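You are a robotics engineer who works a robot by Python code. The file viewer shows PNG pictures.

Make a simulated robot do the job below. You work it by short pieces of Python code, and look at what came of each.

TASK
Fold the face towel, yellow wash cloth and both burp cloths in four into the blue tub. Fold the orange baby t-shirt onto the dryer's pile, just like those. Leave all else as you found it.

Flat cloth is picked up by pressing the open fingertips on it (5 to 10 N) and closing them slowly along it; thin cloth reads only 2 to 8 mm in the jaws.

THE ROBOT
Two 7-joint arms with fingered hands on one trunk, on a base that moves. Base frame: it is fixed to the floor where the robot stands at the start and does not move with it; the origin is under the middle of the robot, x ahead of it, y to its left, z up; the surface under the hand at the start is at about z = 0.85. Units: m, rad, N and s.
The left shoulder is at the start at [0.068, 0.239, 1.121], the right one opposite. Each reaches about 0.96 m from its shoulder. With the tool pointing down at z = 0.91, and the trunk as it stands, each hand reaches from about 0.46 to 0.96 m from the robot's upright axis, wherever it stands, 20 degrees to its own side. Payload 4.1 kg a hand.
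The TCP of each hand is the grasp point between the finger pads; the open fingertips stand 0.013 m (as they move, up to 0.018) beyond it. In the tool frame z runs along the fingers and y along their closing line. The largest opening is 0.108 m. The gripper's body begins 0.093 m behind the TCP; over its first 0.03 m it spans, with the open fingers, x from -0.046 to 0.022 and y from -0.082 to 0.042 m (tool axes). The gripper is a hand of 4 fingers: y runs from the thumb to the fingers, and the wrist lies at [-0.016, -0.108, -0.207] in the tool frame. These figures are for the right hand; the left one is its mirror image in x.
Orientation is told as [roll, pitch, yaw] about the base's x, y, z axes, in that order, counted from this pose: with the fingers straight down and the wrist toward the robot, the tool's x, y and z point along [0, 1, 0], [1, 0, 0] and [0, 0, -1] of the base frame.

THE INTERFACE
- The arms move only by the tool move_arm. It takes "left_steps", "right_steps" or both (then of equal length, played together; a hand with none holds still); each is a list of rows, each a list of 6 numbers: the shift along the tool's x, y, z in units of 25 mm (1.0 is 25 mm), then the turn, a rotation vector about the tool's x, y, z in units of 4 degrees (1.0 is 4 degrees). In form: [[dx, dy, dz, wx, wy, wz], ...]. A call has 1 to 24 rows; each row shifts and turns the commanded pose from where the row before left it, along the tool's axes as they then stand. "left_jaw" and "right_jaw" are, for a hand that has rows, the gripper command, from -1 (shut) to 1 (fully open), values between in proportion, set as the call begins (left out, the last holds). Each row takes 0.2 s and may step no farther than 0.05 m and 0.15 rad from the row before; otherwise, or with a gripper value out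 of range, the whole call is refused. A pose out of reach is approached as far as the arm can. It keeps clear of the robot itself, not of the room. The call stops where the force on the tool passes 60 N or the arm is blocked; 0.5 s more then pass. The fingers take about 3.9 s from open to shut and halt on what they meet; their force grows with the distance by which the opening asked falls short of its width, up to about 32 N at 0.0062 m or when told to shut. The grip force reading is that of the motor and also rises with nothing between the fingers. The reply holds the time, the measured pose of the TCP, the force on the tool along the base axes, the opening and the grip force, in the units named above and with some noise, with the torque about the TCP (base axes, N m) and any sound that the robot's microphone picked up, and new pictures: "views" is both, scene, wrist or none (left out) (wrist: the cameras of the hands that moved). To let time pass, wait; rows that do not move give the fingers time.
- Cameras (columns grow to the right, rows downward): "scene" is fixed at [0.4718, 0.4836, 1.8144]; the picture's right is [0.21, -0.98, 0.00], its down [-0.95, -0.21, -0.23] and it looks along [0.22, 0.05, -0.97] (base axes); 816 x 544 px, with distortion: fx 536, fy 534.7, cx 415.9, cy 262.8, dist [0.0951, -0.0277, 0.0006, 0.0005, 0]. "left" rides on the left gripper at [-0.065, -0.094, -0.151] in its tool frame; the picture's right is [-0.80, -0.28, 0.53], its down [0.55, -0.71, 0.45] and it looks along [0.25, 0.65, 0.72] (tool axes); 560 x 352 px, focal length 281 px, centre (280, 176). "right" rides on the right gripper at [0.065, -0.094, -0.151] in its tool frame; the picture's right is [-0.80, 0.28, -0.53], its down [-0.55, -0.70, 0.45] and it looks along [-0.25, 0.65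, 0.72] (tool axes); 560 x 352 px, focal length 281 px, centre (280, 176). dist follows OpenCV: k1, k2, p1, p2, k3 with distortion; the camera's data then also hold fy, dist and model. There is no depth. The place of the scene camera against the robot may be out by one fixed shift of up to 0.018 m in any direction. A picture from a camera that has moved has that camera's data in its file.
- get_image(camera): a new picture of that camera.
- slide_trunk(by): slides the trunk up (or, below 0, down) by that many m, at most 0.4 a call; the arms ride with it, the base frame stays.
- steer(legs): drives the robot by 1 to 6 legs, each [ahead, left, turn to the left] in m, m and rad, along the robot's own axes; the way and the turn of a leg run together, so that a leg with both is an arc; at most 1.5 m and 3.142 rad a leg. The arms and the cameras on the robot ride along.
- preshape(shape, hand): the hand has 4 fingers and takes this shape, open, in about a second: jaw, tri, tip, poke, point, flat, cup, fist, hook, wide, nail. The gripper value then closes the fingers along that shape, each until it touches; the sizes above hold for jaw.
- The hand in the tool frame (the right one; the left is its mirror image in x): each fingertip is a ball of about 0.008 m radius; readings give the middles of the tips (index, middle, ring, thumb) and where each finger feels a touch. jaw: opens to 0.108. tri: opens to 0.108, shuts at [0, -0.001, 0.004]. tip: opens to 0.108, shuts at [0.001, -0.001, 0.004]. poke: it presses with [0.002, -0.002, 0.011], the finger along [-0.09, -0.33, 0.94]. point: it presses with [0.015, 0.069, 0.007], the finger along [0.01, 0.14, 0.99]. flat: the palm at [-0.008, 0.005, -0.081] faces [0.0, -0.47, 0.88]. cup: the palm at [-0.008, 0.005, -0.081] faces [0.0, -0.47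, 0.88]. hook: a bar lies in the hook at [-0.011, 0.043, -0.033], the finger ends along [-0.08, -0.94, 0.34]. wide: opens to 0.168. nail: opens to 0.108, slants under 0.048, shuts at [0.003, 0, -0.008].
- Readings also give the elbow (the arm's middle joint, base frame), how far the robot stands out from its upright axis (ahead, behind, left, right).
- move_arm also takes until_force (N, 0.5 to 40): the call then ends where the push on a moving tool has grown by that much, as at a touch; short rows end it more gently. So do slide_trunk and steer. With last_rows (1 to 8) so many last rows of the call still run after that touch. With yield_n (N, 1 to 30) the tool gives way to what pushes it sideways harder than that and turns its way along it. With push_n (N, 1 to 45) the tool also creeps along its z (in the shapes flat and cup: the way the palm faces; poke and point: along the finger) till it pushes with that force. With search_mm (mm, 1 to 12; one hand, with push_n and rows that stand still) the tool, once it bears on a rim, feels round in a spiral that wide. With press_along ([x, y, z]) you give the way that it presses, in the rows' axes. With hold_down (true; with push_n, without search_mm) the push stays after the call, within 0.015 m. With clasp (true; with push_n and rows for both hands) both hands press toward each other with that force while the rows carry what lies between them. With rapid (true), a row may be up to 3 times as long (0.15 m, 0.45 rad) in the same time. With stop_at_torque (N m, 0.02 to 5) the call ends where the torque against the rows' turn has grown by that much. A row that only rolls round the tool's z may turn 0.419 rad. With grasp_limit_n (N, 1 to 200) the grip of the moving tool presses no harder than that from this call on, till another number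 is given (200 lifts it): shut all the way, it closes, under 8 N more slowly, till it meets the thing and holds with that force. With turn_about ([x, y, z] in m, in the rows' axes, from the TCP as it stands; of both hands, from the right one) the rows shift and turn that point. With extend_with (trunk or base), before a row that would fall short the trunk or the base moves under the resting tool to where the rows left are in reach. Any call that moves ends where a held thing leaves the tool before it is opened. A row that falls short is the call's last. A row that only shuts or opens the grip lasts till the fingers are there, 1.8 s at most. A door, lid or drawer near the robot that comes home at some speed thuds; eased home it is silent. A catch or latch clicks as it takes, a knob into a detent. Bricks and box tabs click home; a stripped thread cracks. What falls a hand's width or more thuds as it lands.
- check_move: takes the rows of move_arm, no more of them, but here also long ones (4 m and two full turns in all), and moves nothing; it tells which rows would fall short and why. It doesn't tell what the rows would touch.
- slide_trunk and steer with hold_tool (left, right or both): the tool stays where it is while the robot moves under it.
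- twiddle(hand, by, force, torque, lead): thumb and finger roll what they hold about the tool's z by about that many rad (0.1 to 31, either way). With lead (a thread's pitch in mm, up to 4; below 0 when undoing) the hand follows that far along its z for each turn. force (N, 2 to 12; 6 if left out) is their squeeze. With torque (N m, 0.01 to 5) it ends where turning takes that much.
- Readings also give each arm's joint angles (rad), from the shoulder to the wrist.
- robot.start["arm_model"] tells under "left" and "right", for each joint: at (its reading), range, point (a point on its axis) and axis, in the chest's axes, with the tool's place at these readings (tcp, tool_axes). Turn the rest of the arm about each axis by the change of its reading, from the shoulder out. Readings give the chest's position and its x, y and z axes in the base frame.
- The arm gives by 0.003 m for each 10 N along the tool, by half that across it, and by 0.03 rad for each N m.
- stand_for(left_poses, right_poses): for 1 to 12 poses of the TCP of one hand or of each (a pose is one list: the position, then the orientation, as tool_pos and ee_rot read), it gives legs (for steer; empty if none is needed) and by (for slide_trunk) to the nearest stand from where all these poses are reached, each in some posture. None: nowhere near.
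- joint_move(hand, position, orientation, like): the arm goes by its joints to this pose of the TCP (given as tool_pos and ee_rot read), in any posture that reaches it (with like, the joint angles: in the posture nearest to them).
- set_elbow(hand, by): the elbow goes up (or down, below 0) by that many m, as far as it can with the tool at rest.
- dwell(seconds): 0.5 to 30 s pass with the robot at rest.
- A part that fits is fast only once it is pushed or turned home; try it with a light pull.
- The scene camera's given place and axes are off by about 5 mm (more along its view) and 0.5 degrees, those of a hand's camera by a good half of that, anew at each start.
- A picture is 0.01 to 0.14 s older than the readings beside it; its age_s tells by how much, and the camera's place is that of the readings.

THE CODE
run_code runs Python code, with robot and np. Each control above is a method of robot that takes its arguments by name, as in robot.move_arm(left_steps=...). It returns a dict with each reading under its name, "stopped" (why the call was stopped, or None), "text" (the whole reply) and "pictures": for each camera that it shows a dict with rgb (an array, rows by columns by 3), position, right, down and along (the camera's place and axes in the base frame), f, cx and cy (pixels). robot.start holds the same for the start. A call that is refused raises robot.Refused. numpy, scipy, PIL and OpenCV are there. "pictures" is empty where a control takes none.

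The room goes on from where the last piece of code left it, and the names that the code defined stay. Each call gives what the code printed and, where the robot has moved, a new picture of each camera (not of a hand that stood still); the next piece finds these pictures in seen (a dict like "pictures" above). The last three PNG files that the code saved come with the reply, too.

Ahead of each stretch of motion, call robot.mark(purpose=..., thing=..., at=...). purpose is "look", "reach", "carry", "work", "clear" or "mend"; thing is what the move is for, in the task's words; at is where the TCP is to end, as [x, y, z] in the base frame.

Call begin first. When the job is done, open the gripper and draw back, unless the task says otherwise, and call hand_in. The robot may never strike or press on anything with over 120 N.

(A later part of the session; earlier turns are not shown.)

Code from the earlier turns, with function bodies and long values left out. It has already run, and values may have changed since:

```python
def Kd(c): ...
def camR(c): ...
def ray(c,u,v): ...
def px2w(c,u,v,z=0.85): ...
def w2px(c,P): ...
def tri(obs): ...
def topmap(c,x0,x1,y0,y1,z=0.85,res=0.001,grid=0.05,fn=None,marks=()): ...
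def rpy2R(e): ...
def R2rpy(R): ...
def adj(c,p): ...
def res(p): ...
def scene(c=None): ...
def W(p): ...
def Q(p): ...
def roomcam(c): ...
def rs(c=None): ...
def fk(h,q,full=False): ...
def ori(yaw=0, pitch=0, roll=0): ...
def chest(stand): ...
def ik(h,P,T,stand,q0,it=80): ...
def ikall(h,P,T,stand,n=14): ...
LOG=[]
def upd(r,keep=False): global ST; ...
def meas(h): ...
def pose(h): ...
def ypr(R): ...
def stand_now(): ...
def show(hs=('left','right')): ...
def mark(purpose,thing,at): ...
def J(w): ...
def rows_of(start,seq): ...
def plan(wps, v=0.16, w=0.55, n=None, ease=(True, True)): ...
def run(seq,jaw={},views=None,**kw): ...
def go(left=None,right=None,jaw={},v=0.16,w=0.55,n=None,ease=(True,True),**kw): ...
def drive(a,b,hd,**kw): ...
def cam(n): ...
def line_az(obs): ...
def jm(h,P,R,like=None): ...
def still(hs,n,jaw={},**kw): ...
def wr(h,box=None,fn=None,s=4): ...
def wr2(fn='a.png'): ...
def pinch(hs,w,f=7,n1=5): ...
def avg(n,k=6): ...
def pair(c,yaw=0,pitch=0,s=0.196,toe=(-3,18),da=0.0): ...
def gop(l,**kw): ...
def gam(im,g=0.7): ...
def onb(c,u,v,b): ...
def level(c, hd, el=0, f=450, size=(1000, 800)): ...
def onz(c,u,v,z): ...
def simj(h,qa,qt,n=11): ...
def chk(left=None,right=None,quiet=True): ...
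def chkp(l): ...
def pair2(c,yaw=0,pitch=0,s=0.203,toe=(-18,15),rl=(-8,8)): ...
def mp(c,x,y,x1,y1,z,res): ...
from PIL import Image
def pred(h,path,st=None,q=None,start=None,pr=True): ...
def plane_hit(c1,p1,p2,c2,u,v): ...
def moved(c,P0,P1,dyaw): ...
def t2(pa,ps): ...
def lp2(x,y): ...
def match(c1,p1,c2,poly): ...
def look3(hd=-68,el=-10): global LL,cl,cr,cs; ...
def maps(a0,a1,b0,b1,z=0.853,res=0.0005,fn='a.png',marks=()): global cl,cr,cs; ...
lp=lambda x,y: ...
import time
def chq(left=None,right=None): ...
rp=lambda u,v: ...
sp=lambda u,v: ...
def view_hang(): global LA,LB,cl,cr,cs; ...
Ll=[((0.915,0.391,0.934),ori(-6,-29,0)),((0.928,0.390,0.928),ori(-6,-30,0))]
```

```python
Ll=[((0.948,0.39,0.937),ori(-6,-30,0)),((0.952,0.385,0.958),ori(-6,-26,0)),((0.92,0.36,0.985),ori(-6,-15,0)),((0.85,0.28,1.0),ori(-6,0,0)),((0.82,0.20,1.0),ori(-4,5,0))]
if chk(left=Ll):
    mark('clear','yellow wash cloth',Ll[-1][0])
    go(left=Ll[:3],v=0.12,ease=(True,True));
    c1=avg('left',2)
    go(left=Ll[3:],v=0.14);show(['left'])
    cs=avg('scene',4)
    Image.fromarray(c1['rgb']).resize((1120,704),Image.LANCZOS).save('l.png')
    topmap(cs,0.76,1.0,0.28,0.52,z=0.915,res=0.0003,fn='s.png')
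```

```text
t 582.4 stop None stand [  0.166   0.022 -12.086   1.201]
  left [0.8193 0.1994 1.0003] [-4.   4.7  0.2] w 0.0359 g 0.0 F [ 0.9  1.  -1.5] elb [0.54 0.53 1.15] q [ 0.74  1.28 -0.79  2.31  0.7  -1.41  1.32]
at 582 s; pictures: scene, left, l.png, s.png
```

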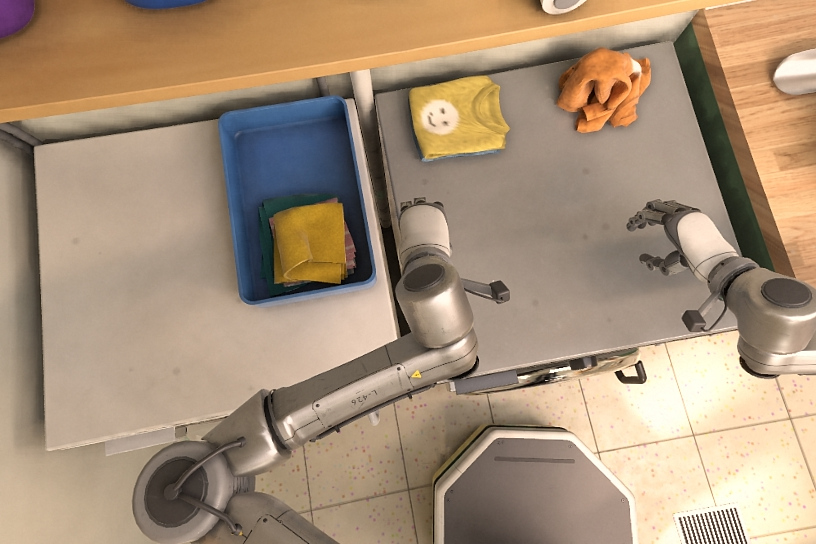

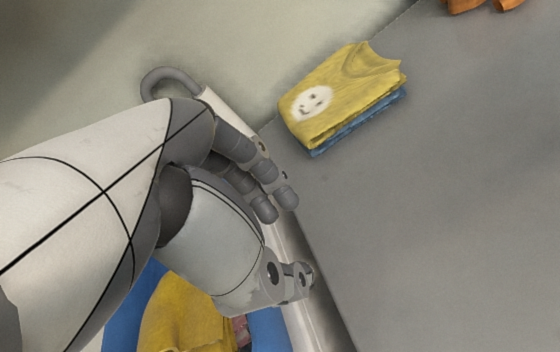

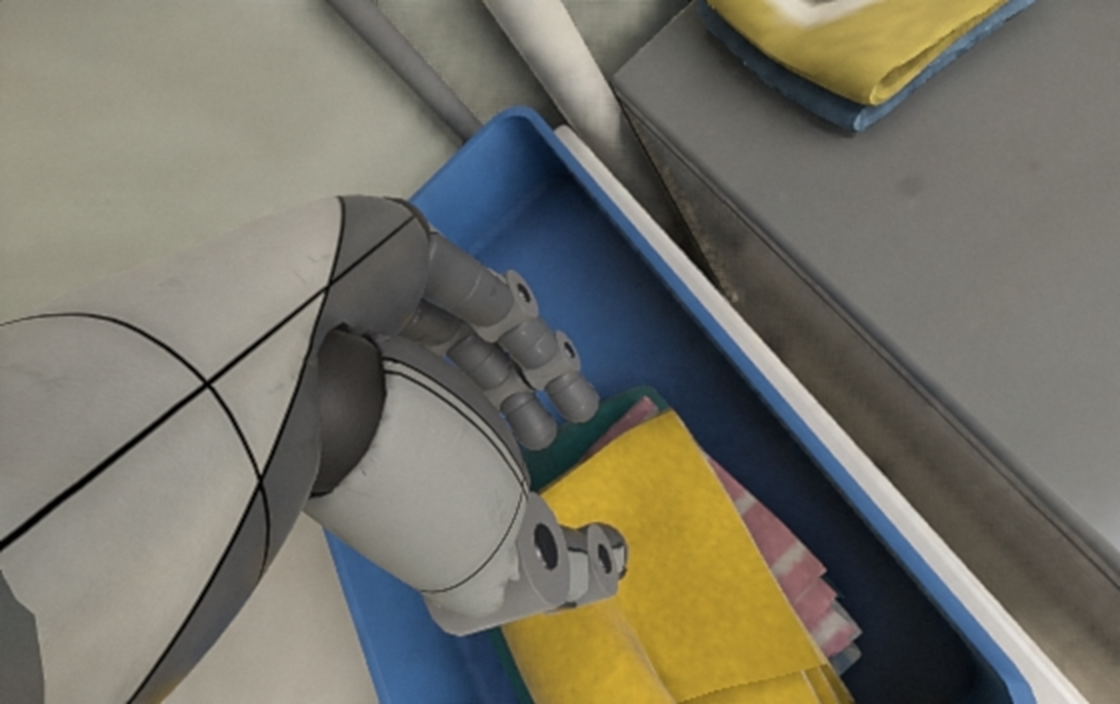

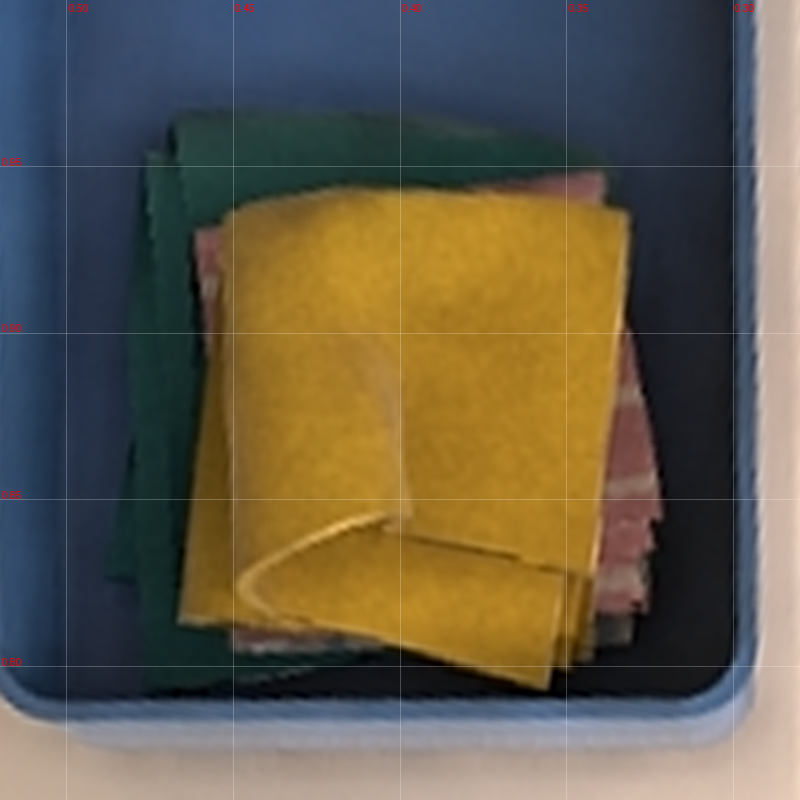

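```python
cl=avg('left',4)
Image.fromarray(cl['rgb']).crop((110,252,290,352)).resize((1260,700),Image.LANCZOS).save('l.png')
def mp(u,v,a1=1.0,b1=0.52,res=0.0003,z=0.915): return tuple(w2px(cs,np.array([a1-v*res,b1-u*res,z])).ravel())
for nm,(u,v),(uu,vv) in [('far right',(628,212),(676/2,413/2)),('top corner',(593,574),(826/2,665/2)),('pink far',(603,174),(648/2,397/2)),('pink c',(661,517),(826/2,572/2))]:
    print(nm,tri([(cs,*mp(u,v)),(c1,uu,vv)]))
```

```text
far right (array([0.9272, 0.3283, 0.937 ]), [0.00187523164414873, 0.0018752316441485474])
top corner (array([0.828 , 0.3412, 0.9131]), [0.0010440188145685865, 0.001044018814568617])
pink far (array([0.9622, 0.3419, 0.8736]), [0.0015589557925503466, 0.001558955792550402])
pink c (array([0.8509, 0.3225, 0.8925]), [0.0006733690089261101, 0.0006733690089262079])
at 582 s; pictures: l.png
```

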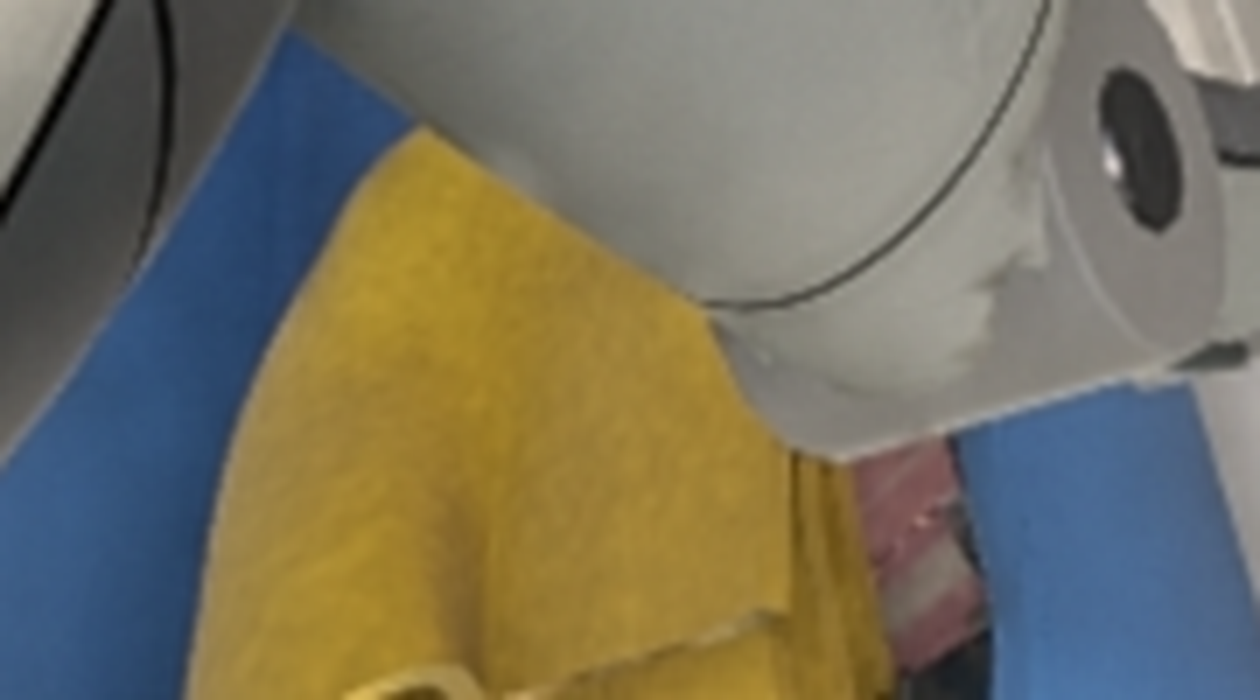

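```python
R=ori(-8,-15,0)
Ll=[((0.87,0.31,0.99),ori(-6,-8,0)),((0.895,0.36,0.965),R),((0.893,0.363,0.931),R)]
if chk(left=Ll):
    mark('mend','yellow wash cloth',(0.863,0.366,0.93))
    go(left=Ll,v=0.12);show(['left']);wr('left',box=(200,130,500,352),fn='l0.png',s=3)
    go(left=[((0.866,0.366,0.929),R)],v=0.03);show(['left']);wr('left',box=(200,130,500,352),fn='l.png',s=3)
    cs=avg('scene',2);topmap(cs,0.76,1.0,0.28,0.52,z=0.915,res=0.0003,fn='s.png')
```

```text
t 585.0 stop None stand [  0.166   0.022 -12.086   1.201]
  left [0.8931 0.3633 0.9307] [ -8.1 -14.8  -0.2] w 0.0359 g 0.0 F [1.1 1.  1.1] elb [0.53 0.54 1.17] q [ 0.75  1.35 -0.79  1.73  1.24 -1.19  0.64]
t 586.7 stop None stand [  0.166   0.022 -12.086   1.201]
  left [0.8664 0.3659 0.9294] [ -7.9 -15.    0.2] w 0.0359 g 0.1 F [ 2.6 -0.3 -1.6] elb [0.51 0.55 1.18] q [ 0.7   1.4  -0.78  1.83  1.23 -1.18  0.7 ]
at 587 s; pictures: scene, left, l0.png, l.png, s.png
```

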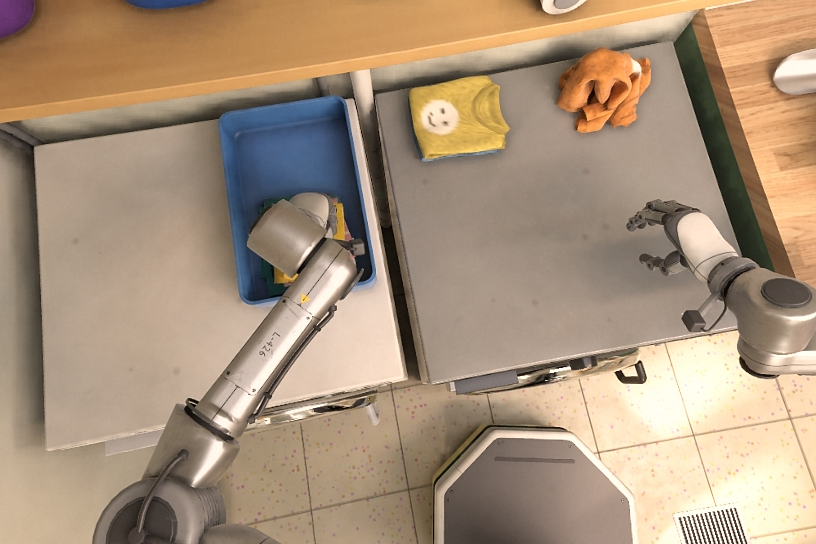

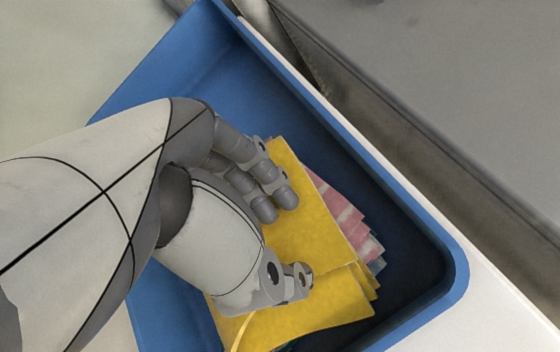

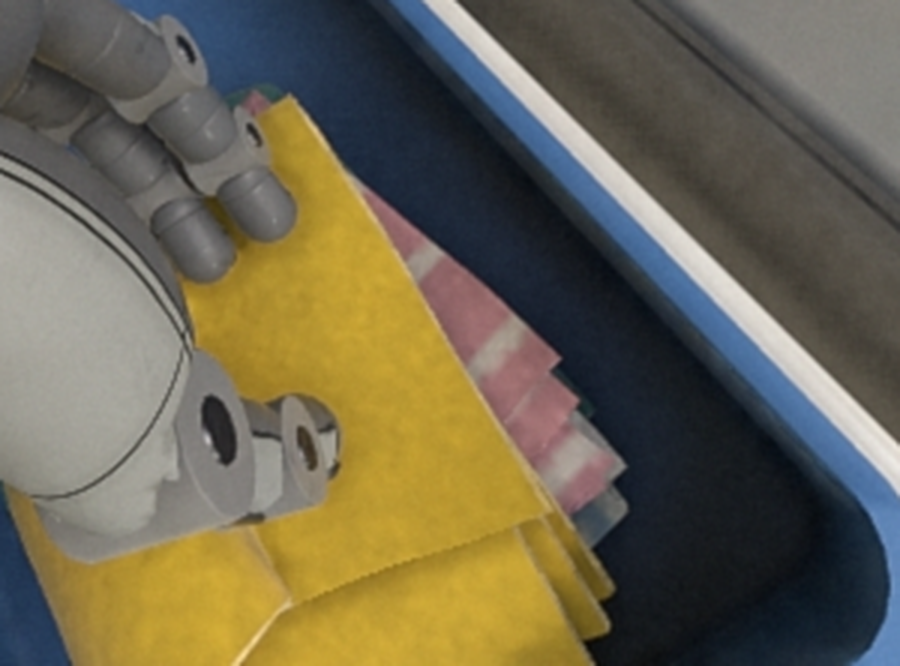

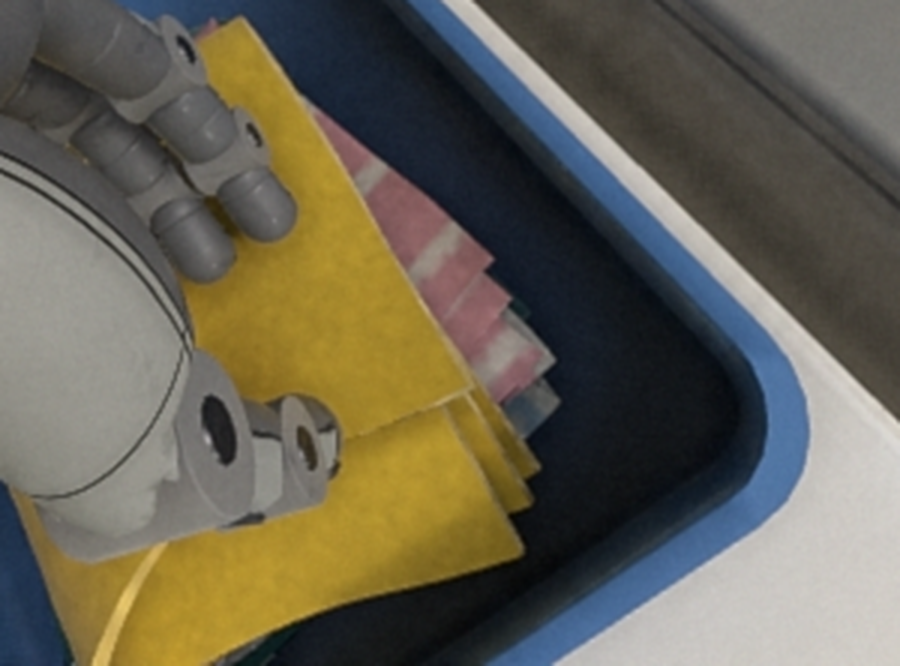

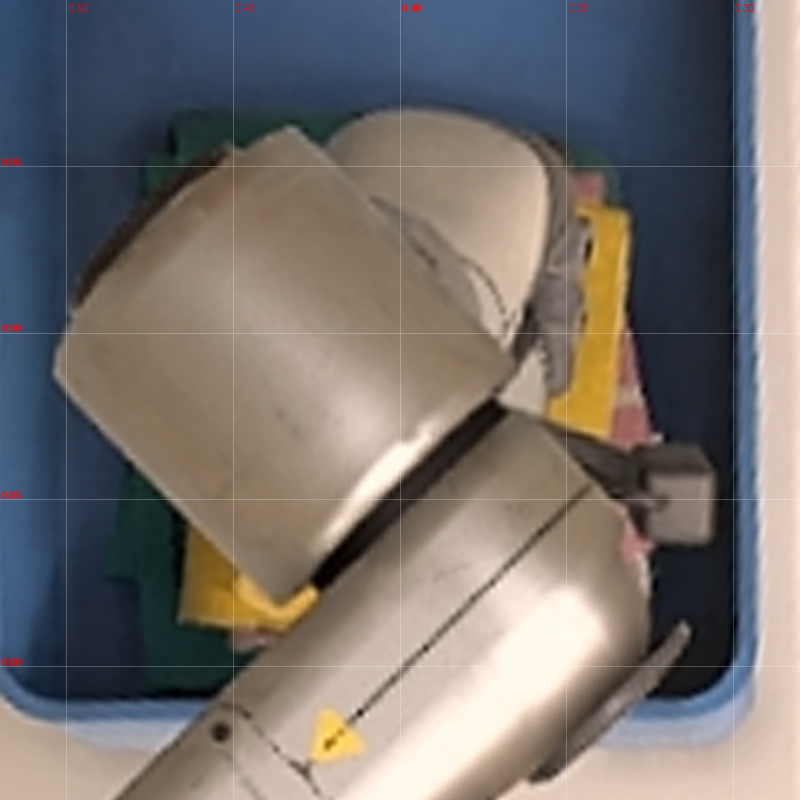

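```python
c2=avg('left',4)
Image.fromarray(c2['rgb']).crop((240,120,420,330)).resize((900,1050),Image.LANCZOS).save('l.png')
cs0=None
lp=lambda u,v:(200+u/3-0.33,130+v/3-0.33)
print('top corner',tri([(c2,*lp(472,390)),(c1,826/2,665/2),(cs,*mp(593,574))]))
print('2nd corner',tri([(c2,*lp(523,553)),(cs,*mp(548,687))]))
print('far right',tri([(c2,*lp(243,20)),(c1,676/2,413/2),(cs,*mp(628,212))]))
print('pink c',tri([(c2,*lp(493,258)),(c1,826/2,572/2),(cs,*mp(661,517))]))
```

```text
top corner (array([0.8278, 0.3413, 0.9127]), [0.0004757346052266812, 0.0009717488872536744, 0.0011680632411865863])
2nd corner (array([0.7976, 0.357 , 0.8964]), [0.0005925418037444499, 0.0005925418037444551])
far right (array([0.9345, 0.3303, 0.9146]), [0.0004937862078876105, 0.001891737909680601, 0.0023285211241190797])
pink c (array([0.8508, 0.3222, 0.8917]), [0.0009144801936116618, 0.0002921030644166383, 0.0011270394499945514])
at 587 s; pictures: l.png
```

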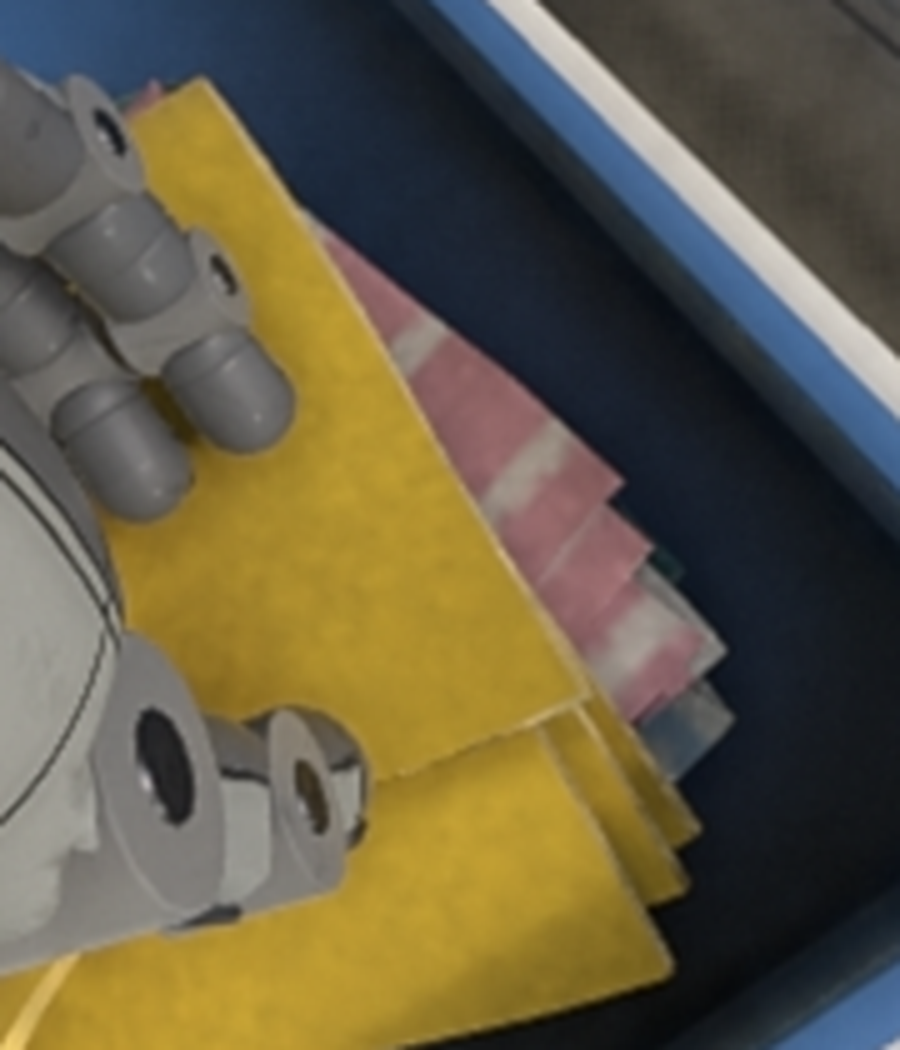

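```python
go(left=[((0.882,0.366,0.932),R),((0.884,0.366,0.921),R),((0.86,0.368,0.920),R)],v=0.035);show(['left'])
c2=avg('left',3)
Image.fromarray(c2['rgb']).crop((180,110,440,352)).resize((1040,968),Image.LANCZOS).save('l.png')
```

```text
t 589.0 stop None stand [  0.166   0.022 -12.086   1.201]
  left [0.8596 0.3681 0.92  ] [ -8.  -14.9   0.1] w 0.0359 g 0.0 F [ 1.6  1.3 -0.6] elb [0.51 0.55 1.18] q [ 0.68  1.42 -0.79  1.85  1.22 -1.14  0.71]
at 589 s; pictures: scene, left, l.png
```

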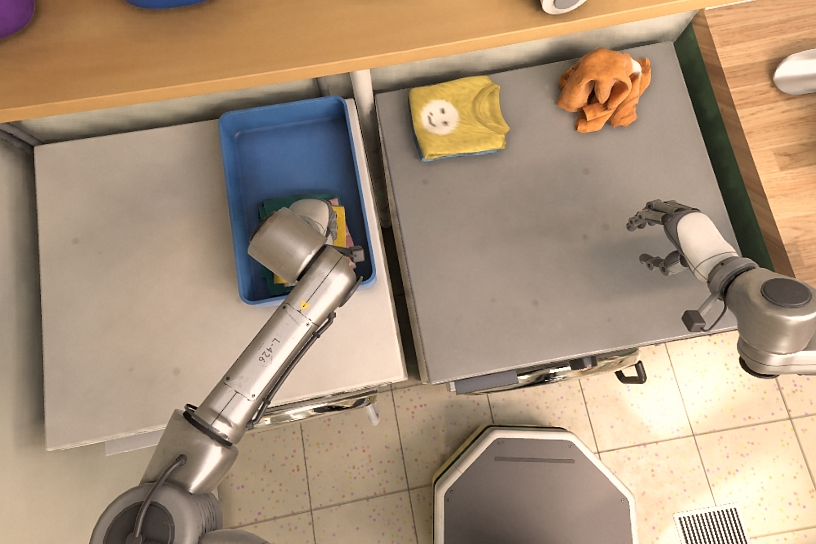

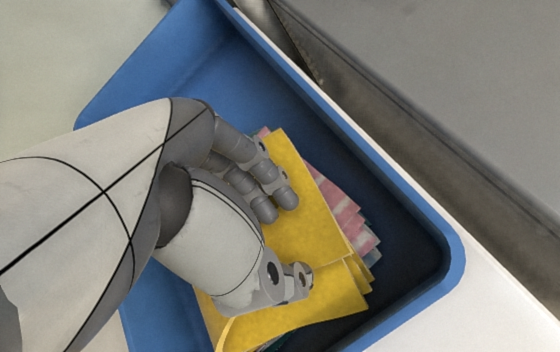

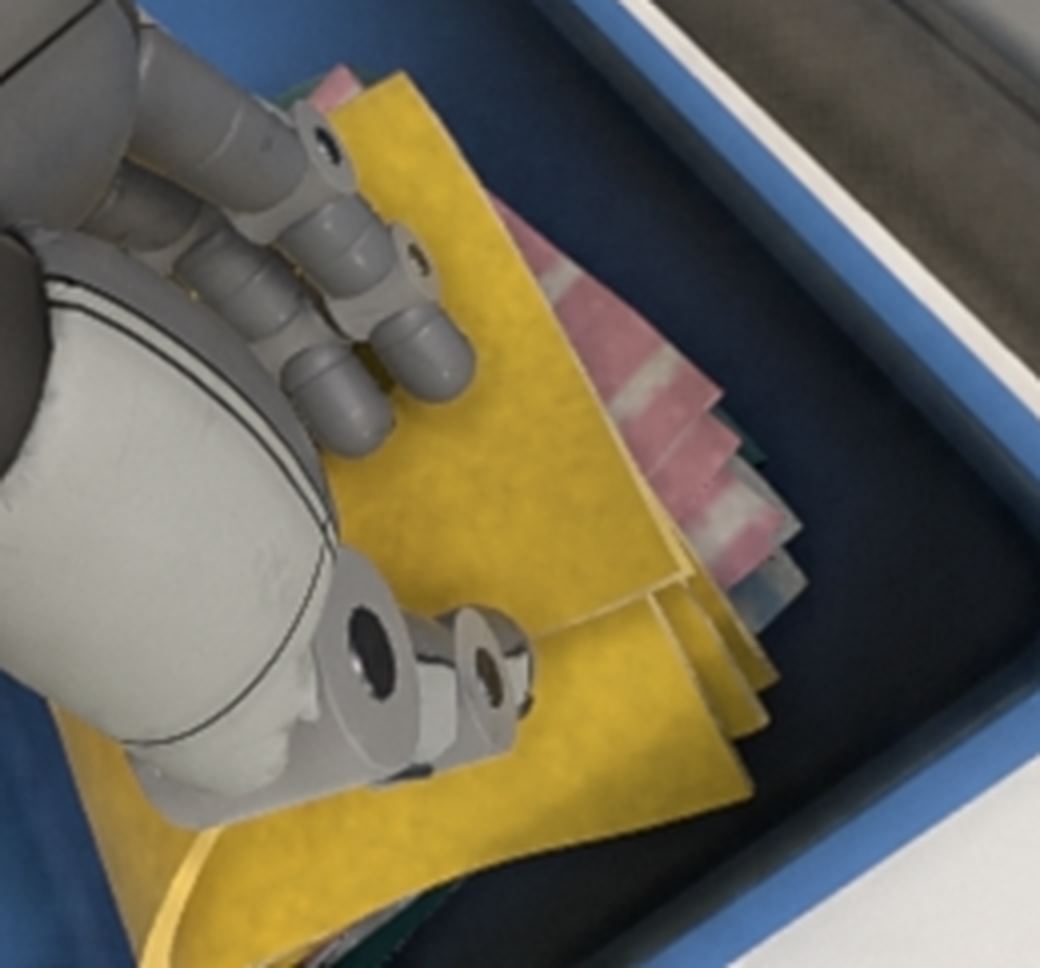

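```python
R=ori(-8,0,0)
go(left=[((0.858,0.372,0.932),ori(-8,-8,0)),((0.855,0.378,0.928),R)],jaw={'left':0.066},n=6)
go(left=[((0.855,0.378,0.914),R)],n=2)
still(['left'],6,push_n=4);show(['left']);print(LOG[-1].split('left_shape')[1][:400])
c2=avg('left',2);Image.fromarray(c2['rgb']).crop((180,110,440,352)).resize((1040,968),Image.LANCZOS).save('l.png')
```

```text
t 593.2 stop None stand [  0.166   0.022 -12.086   1.201]
  left [0.8552 0.3779 0.908 ] [-7.7 -0.1  0.1] w 0.0675 g 0.1 F [0.8 0.6 1.6] elb [0.46 0.58 1.18] q [ 0.42  1.5  -0.72  1.98  0.88 -0.84  0.93]
: jaw
left_fingertips: [[-0.0072, 0.0402, 0.0036], [0.0097, 0.0412, 0.004], [0.0289, 0.0411, 0.0004], [0.0036, -0.0409, 0.0023]]
left_joint angles: [0.424, 1.499, -0.716, 1.984, 0.876, -0.843, 0.934]
left_elbow: [0.196, 0.713, 1.178]
right_tool_pos: [0.7632, 0.1592, 0.95]
right_ee_rot: [0.182, -0.243, 0.429]
right_ft_force: [-1.2, -1.2, -1.6]
right_mean force: [-1.17, -1.14, -1.58]
right_wrist_tor
at 593 s; pictures: scene, left, l.png
```

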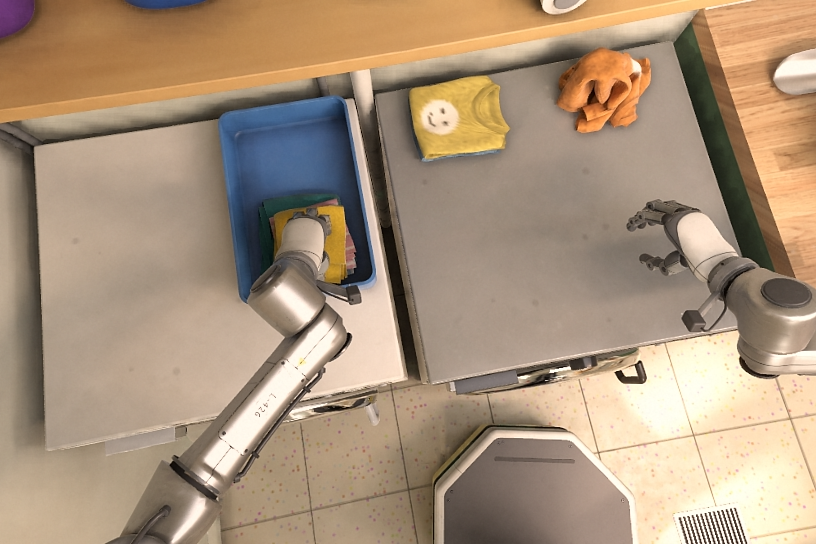

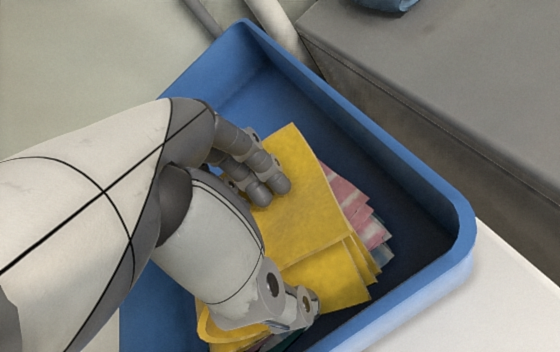

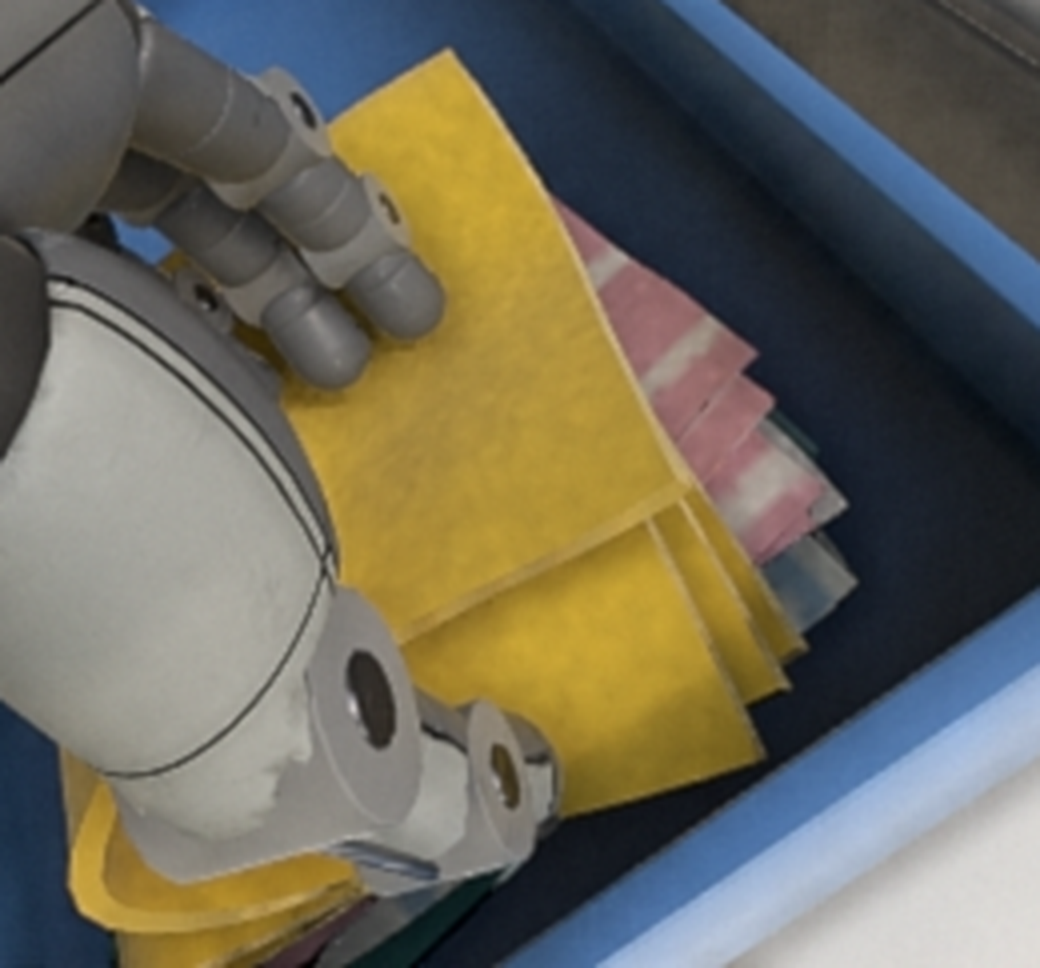

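```python
still(['left'],4,push_n=4.5);show(['left'])
r=upd(robot.move_arm(left_steps=[[0,-0.011/0.025/5,0,0,0,0]]*5,left_jaw=J(0.044),push_n=4.5));show(['left'])
c2=avg('left',2);Image.fromarray(c2['rgb']).crop((180,110,440,352)).resize((1040,968),Image.LANCZOS).save('l.png')
```

```text
t 594.7 stop None stand [  0.166   0.022 -12.086   1.201]
  left [0.8554 0.3783 0.9058] [-7.6 -0.   0.1] w 0.0663 g 8.8 F [0.2 1.  2.5] elb [0.46 0.58 1.18] q [ 0.42  1.5  -0.72  1.98  0.87 -0.84  0.93]
t 596.2 stop None stand [  0.166   0.022 -12.086   1.201]
  left [0.8448 0.3796 0.9033] [-7.7 -0.1  0.2] w 0.0215 g 1.3 F [2.7 0.7 3.3] elb [0.45 0.59 1.18] q [ 0.39  1.52 -0.71  2.01  0.85 -0.83  0.96]
at 596 s; pictures: scene, left, l.png
```

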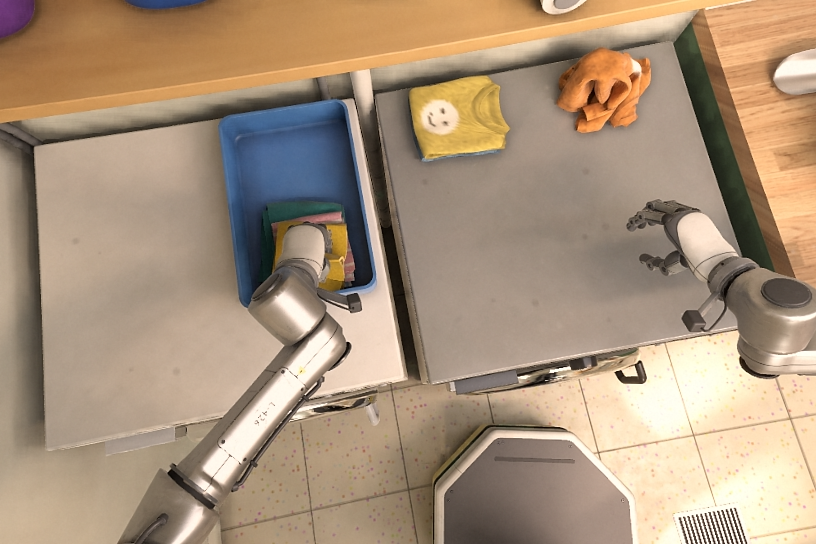

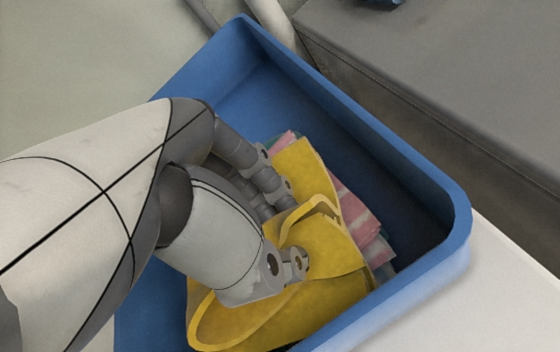

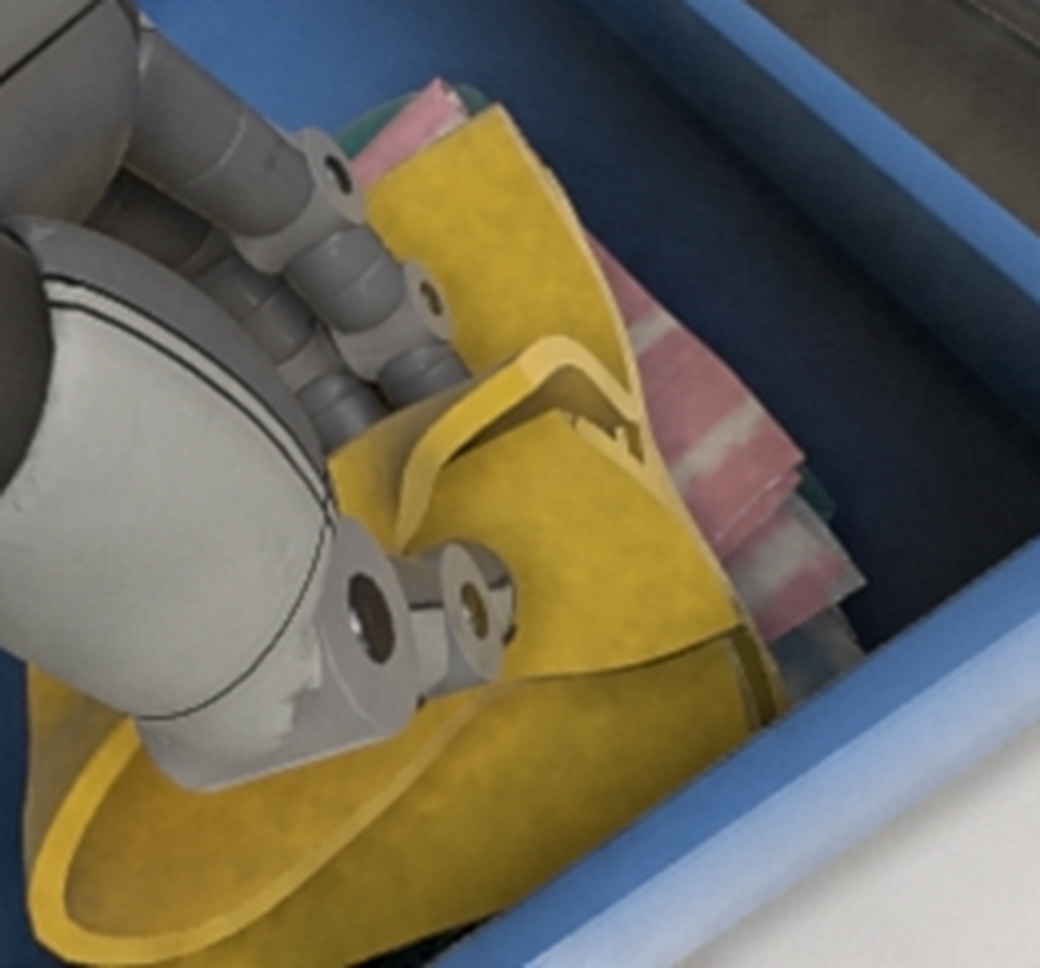

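```python
mark('mend','yellow wash cloth',(0.862,0.378,0.905))
r=upd(robot.move_arm(left_steps=[[0,0.017/0.025/6,0,0,0,0]]*6,left_jaw=J(0.058),push_n=3));show(['left'])
c2=avg('left',2);Image.fromarray(c2['rgb']).crop((180,110,440,352)).resize((1040,968),Image.LANCZOS).save('l.png')
```

```text
t 598.1 stop None stand [  0.166   0.022 -12.086   1.201]
  left [0.8611 0.3773 0.9034] [-7.6 -0.   0.1] w 0.0601 g 0.1 F [0.4 2.  2.2] elb [0.46 0.58 1.17] q [ 0.43  1.48 -0.72  1.96  0.87 -0.85  0.92]
at 598 s; pictures: scene, left, l.png
```

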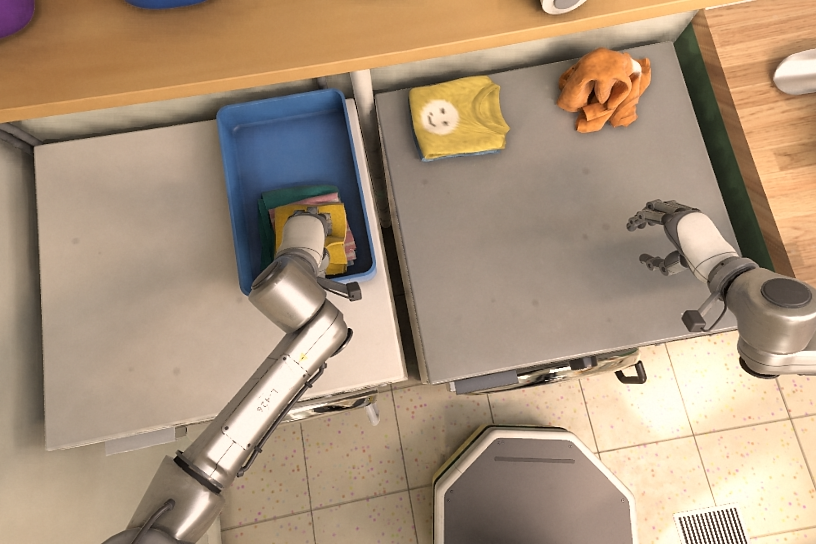

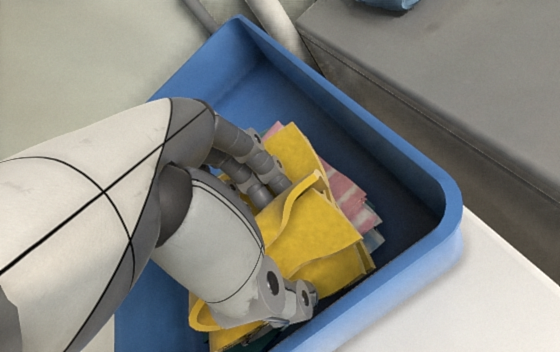

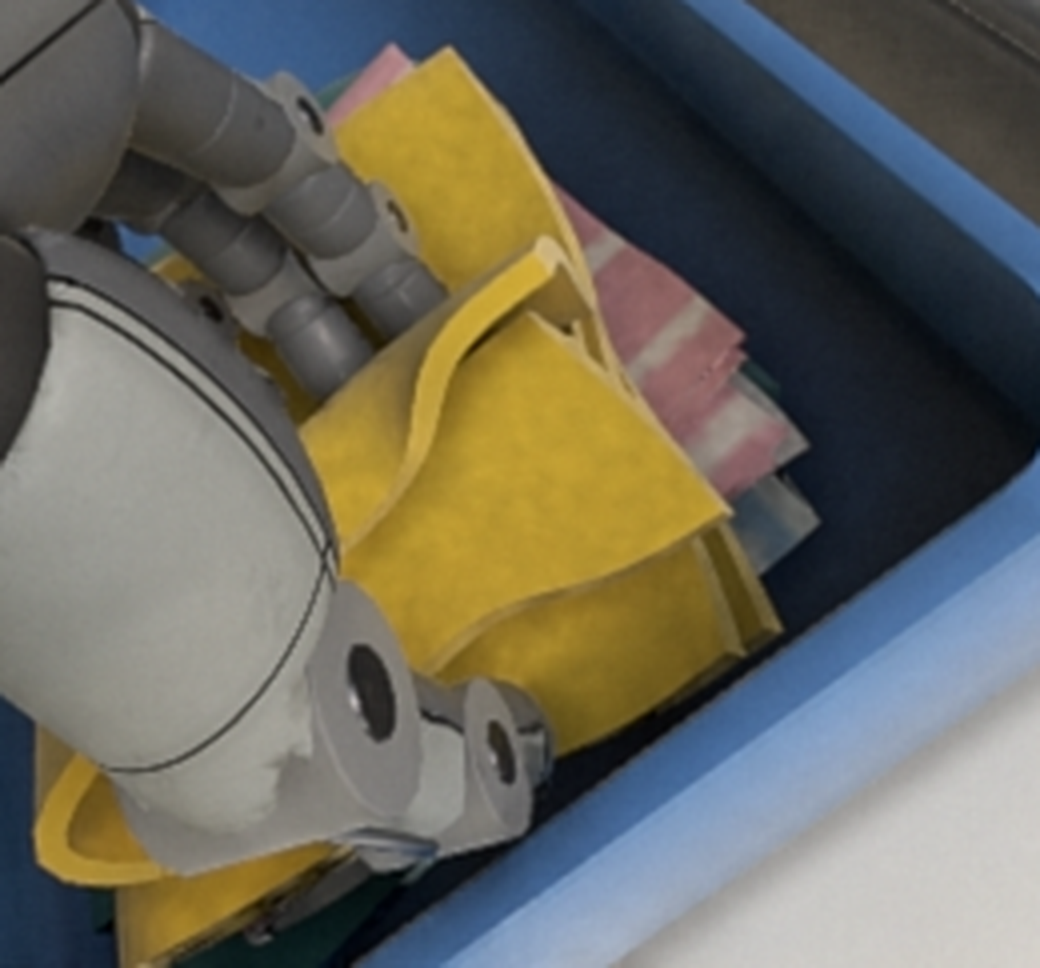

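```python
go(left=[((0.864,0.377,0.925),ori(-8,-8,0)),((0.872,0.376,0.95),ori(-8,-18,0))],v=0.06);show(['left'])
time.sleep(0.5)
c2=avg('left',3);Image.fromarray(c2['rgb']).crop((180,110,440,352)).resize((1040,968),Image.LANCZOS).save('l.png')
```

```text
t 599.9 stop None stand [  0.166   0.022 -12.086   1.201]
  left [0.8719 0.3761 0.9491] [ -8.5 -17.9  -0.1] w 0.0581 g 0.1 F [ 1.6  0.5 -2. ] elb [0.52 0.55 1.19] q [ 0.76  1.4  -0.78  1.76  1.32 -1.24  0.62]
at 600 s; pictures: scene, left, l.png
```

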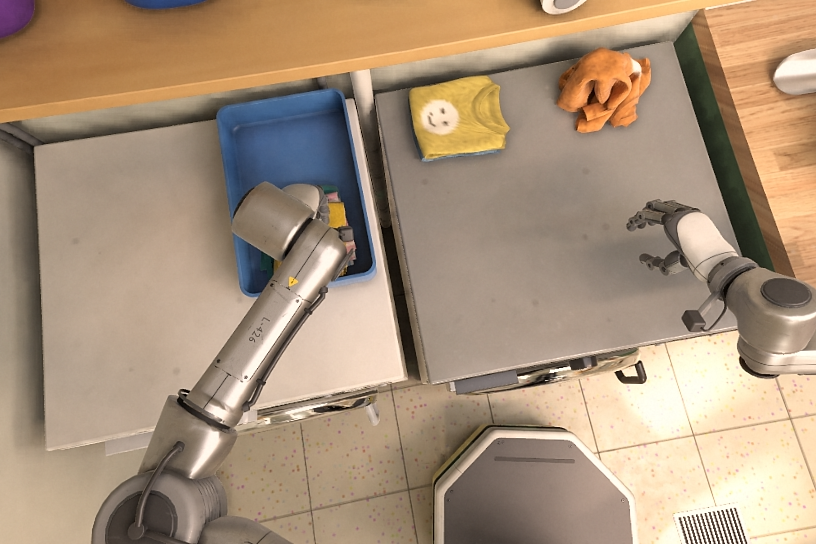

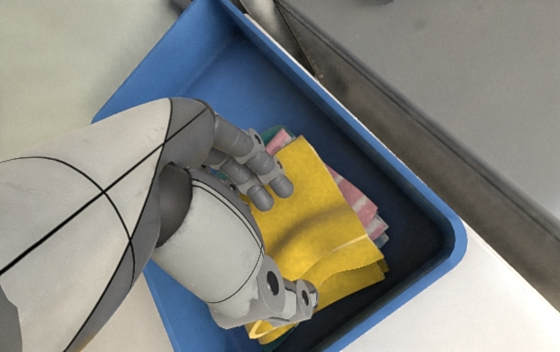

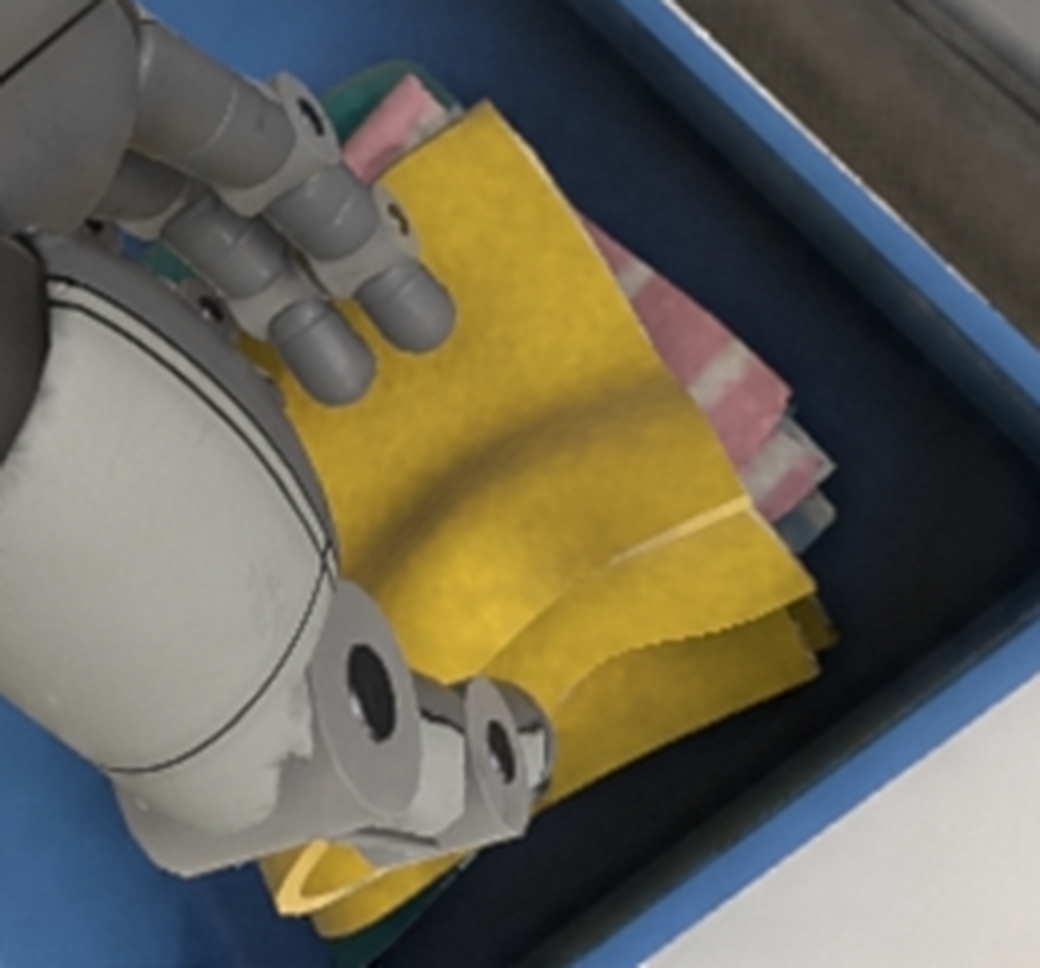

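```python
lp=lambda u,v:(180+u/4-0.4,110+v/4-0.4)
for nm,p,zs in [('top c',(745,500),(0.91,0.92)),('2nd c',(812,587),(0.90,0.91)),('3rd c',(818,672),(0.89,0.90)),('far r',(488,102),(0.91,0.915)),('hump foot',(530,430),(0.905,0.91)),('top edge mid',(490,665),(0.915,0.925)),('2nd edge mid',(560,700),(0.905,0.915)),('loop',(285,905),(0.91,0.925))]:
    print(nm,[np.round(px2w(c2,*lp(*p),z),3) for z in zs])
topmap(c2,0.78,0.98,0.29,0.49,z=0.91,res=0.00025,fn='l.png');
```

```text
top c [array([0.843, 0.34 , 0.91 ]), array([0.842, 0.339, 0.92 ])]
2nd c [array([0.825, 0.342, 0.9  ]), array([0.825, 0.341, 0.91 ])]
3rd c [array([0.813, 0.352, 0.89 ]), array([0.814, 0.35 , 0.9  ])]
far r [array([0.938, 0.328, 0.91 ]), array([0.935, 0.327, 0.915])]
hump foot [array([0.879, 0.364, 0.905]), array([0.878, 0.363, 0.91 ])]
top edge mid [array([0.847, 0.395, 0.915]), array([0.846, 0.392, 0.925])]
2nd edge mid [array([0.836, 0.391, 0.905]), array([0.835, 0.388, 0.915])]
loop [array([0.837, 0.46 , 0.91 ]), array([0.836, 0.45 , 0.925])]
at 600 s; pictures: l.png
```

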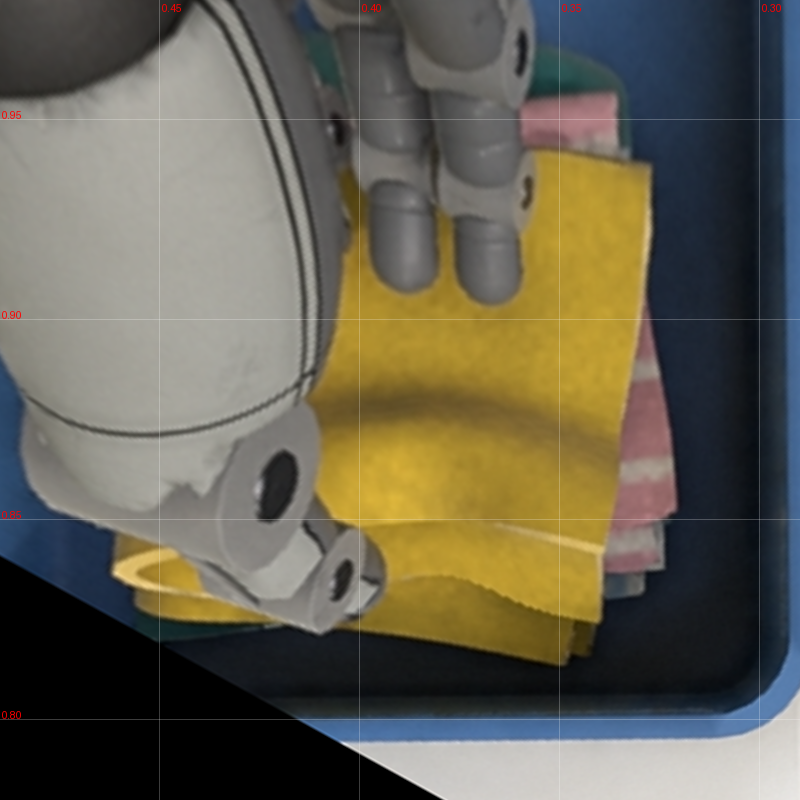

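```python
R=ori(-6,-20,0)
mark('mend','yellow wash cloth',(0.834,0.378,0.917))
go(left=[((0.90,0.377,0.942),R)],jaw={'left':0.008},n=8)
go(left=[((0.899,0.377,0.918),R),((0.87,0.377,0.917),R),((0.836,0.377,0.916),R),((0.834,0.377,0.935),R),((0.86,0.37,0.965),R)],v=0.05);show(['left'])
c2=avg('left',3);Image.fromarray(c2['rgb']).crop((180,110,440,352)).resize((1040,968),Image.LANCZOS).save('l0.png')
topmap(c2,0.78,0.98,0.29,0.49,z=0.905,res=0.00025,fn='l.png');
```

```text
t 605.3 stop None stand [  0.166   0.022 -12.086   1.201]
  left [0.8599 0.3696 0.9649] [ -5.8 -20.1   0.2] w 0.0086 g 0.0 F [ 1.3  0.8 -1.1] elb [0.52 0.55 1.2 ] q [ 0.8   1.42 -0.78  1.8   1.35 -1.31  0.68]
at 605 s; pictures: scene, left, l0.png, l.png
```

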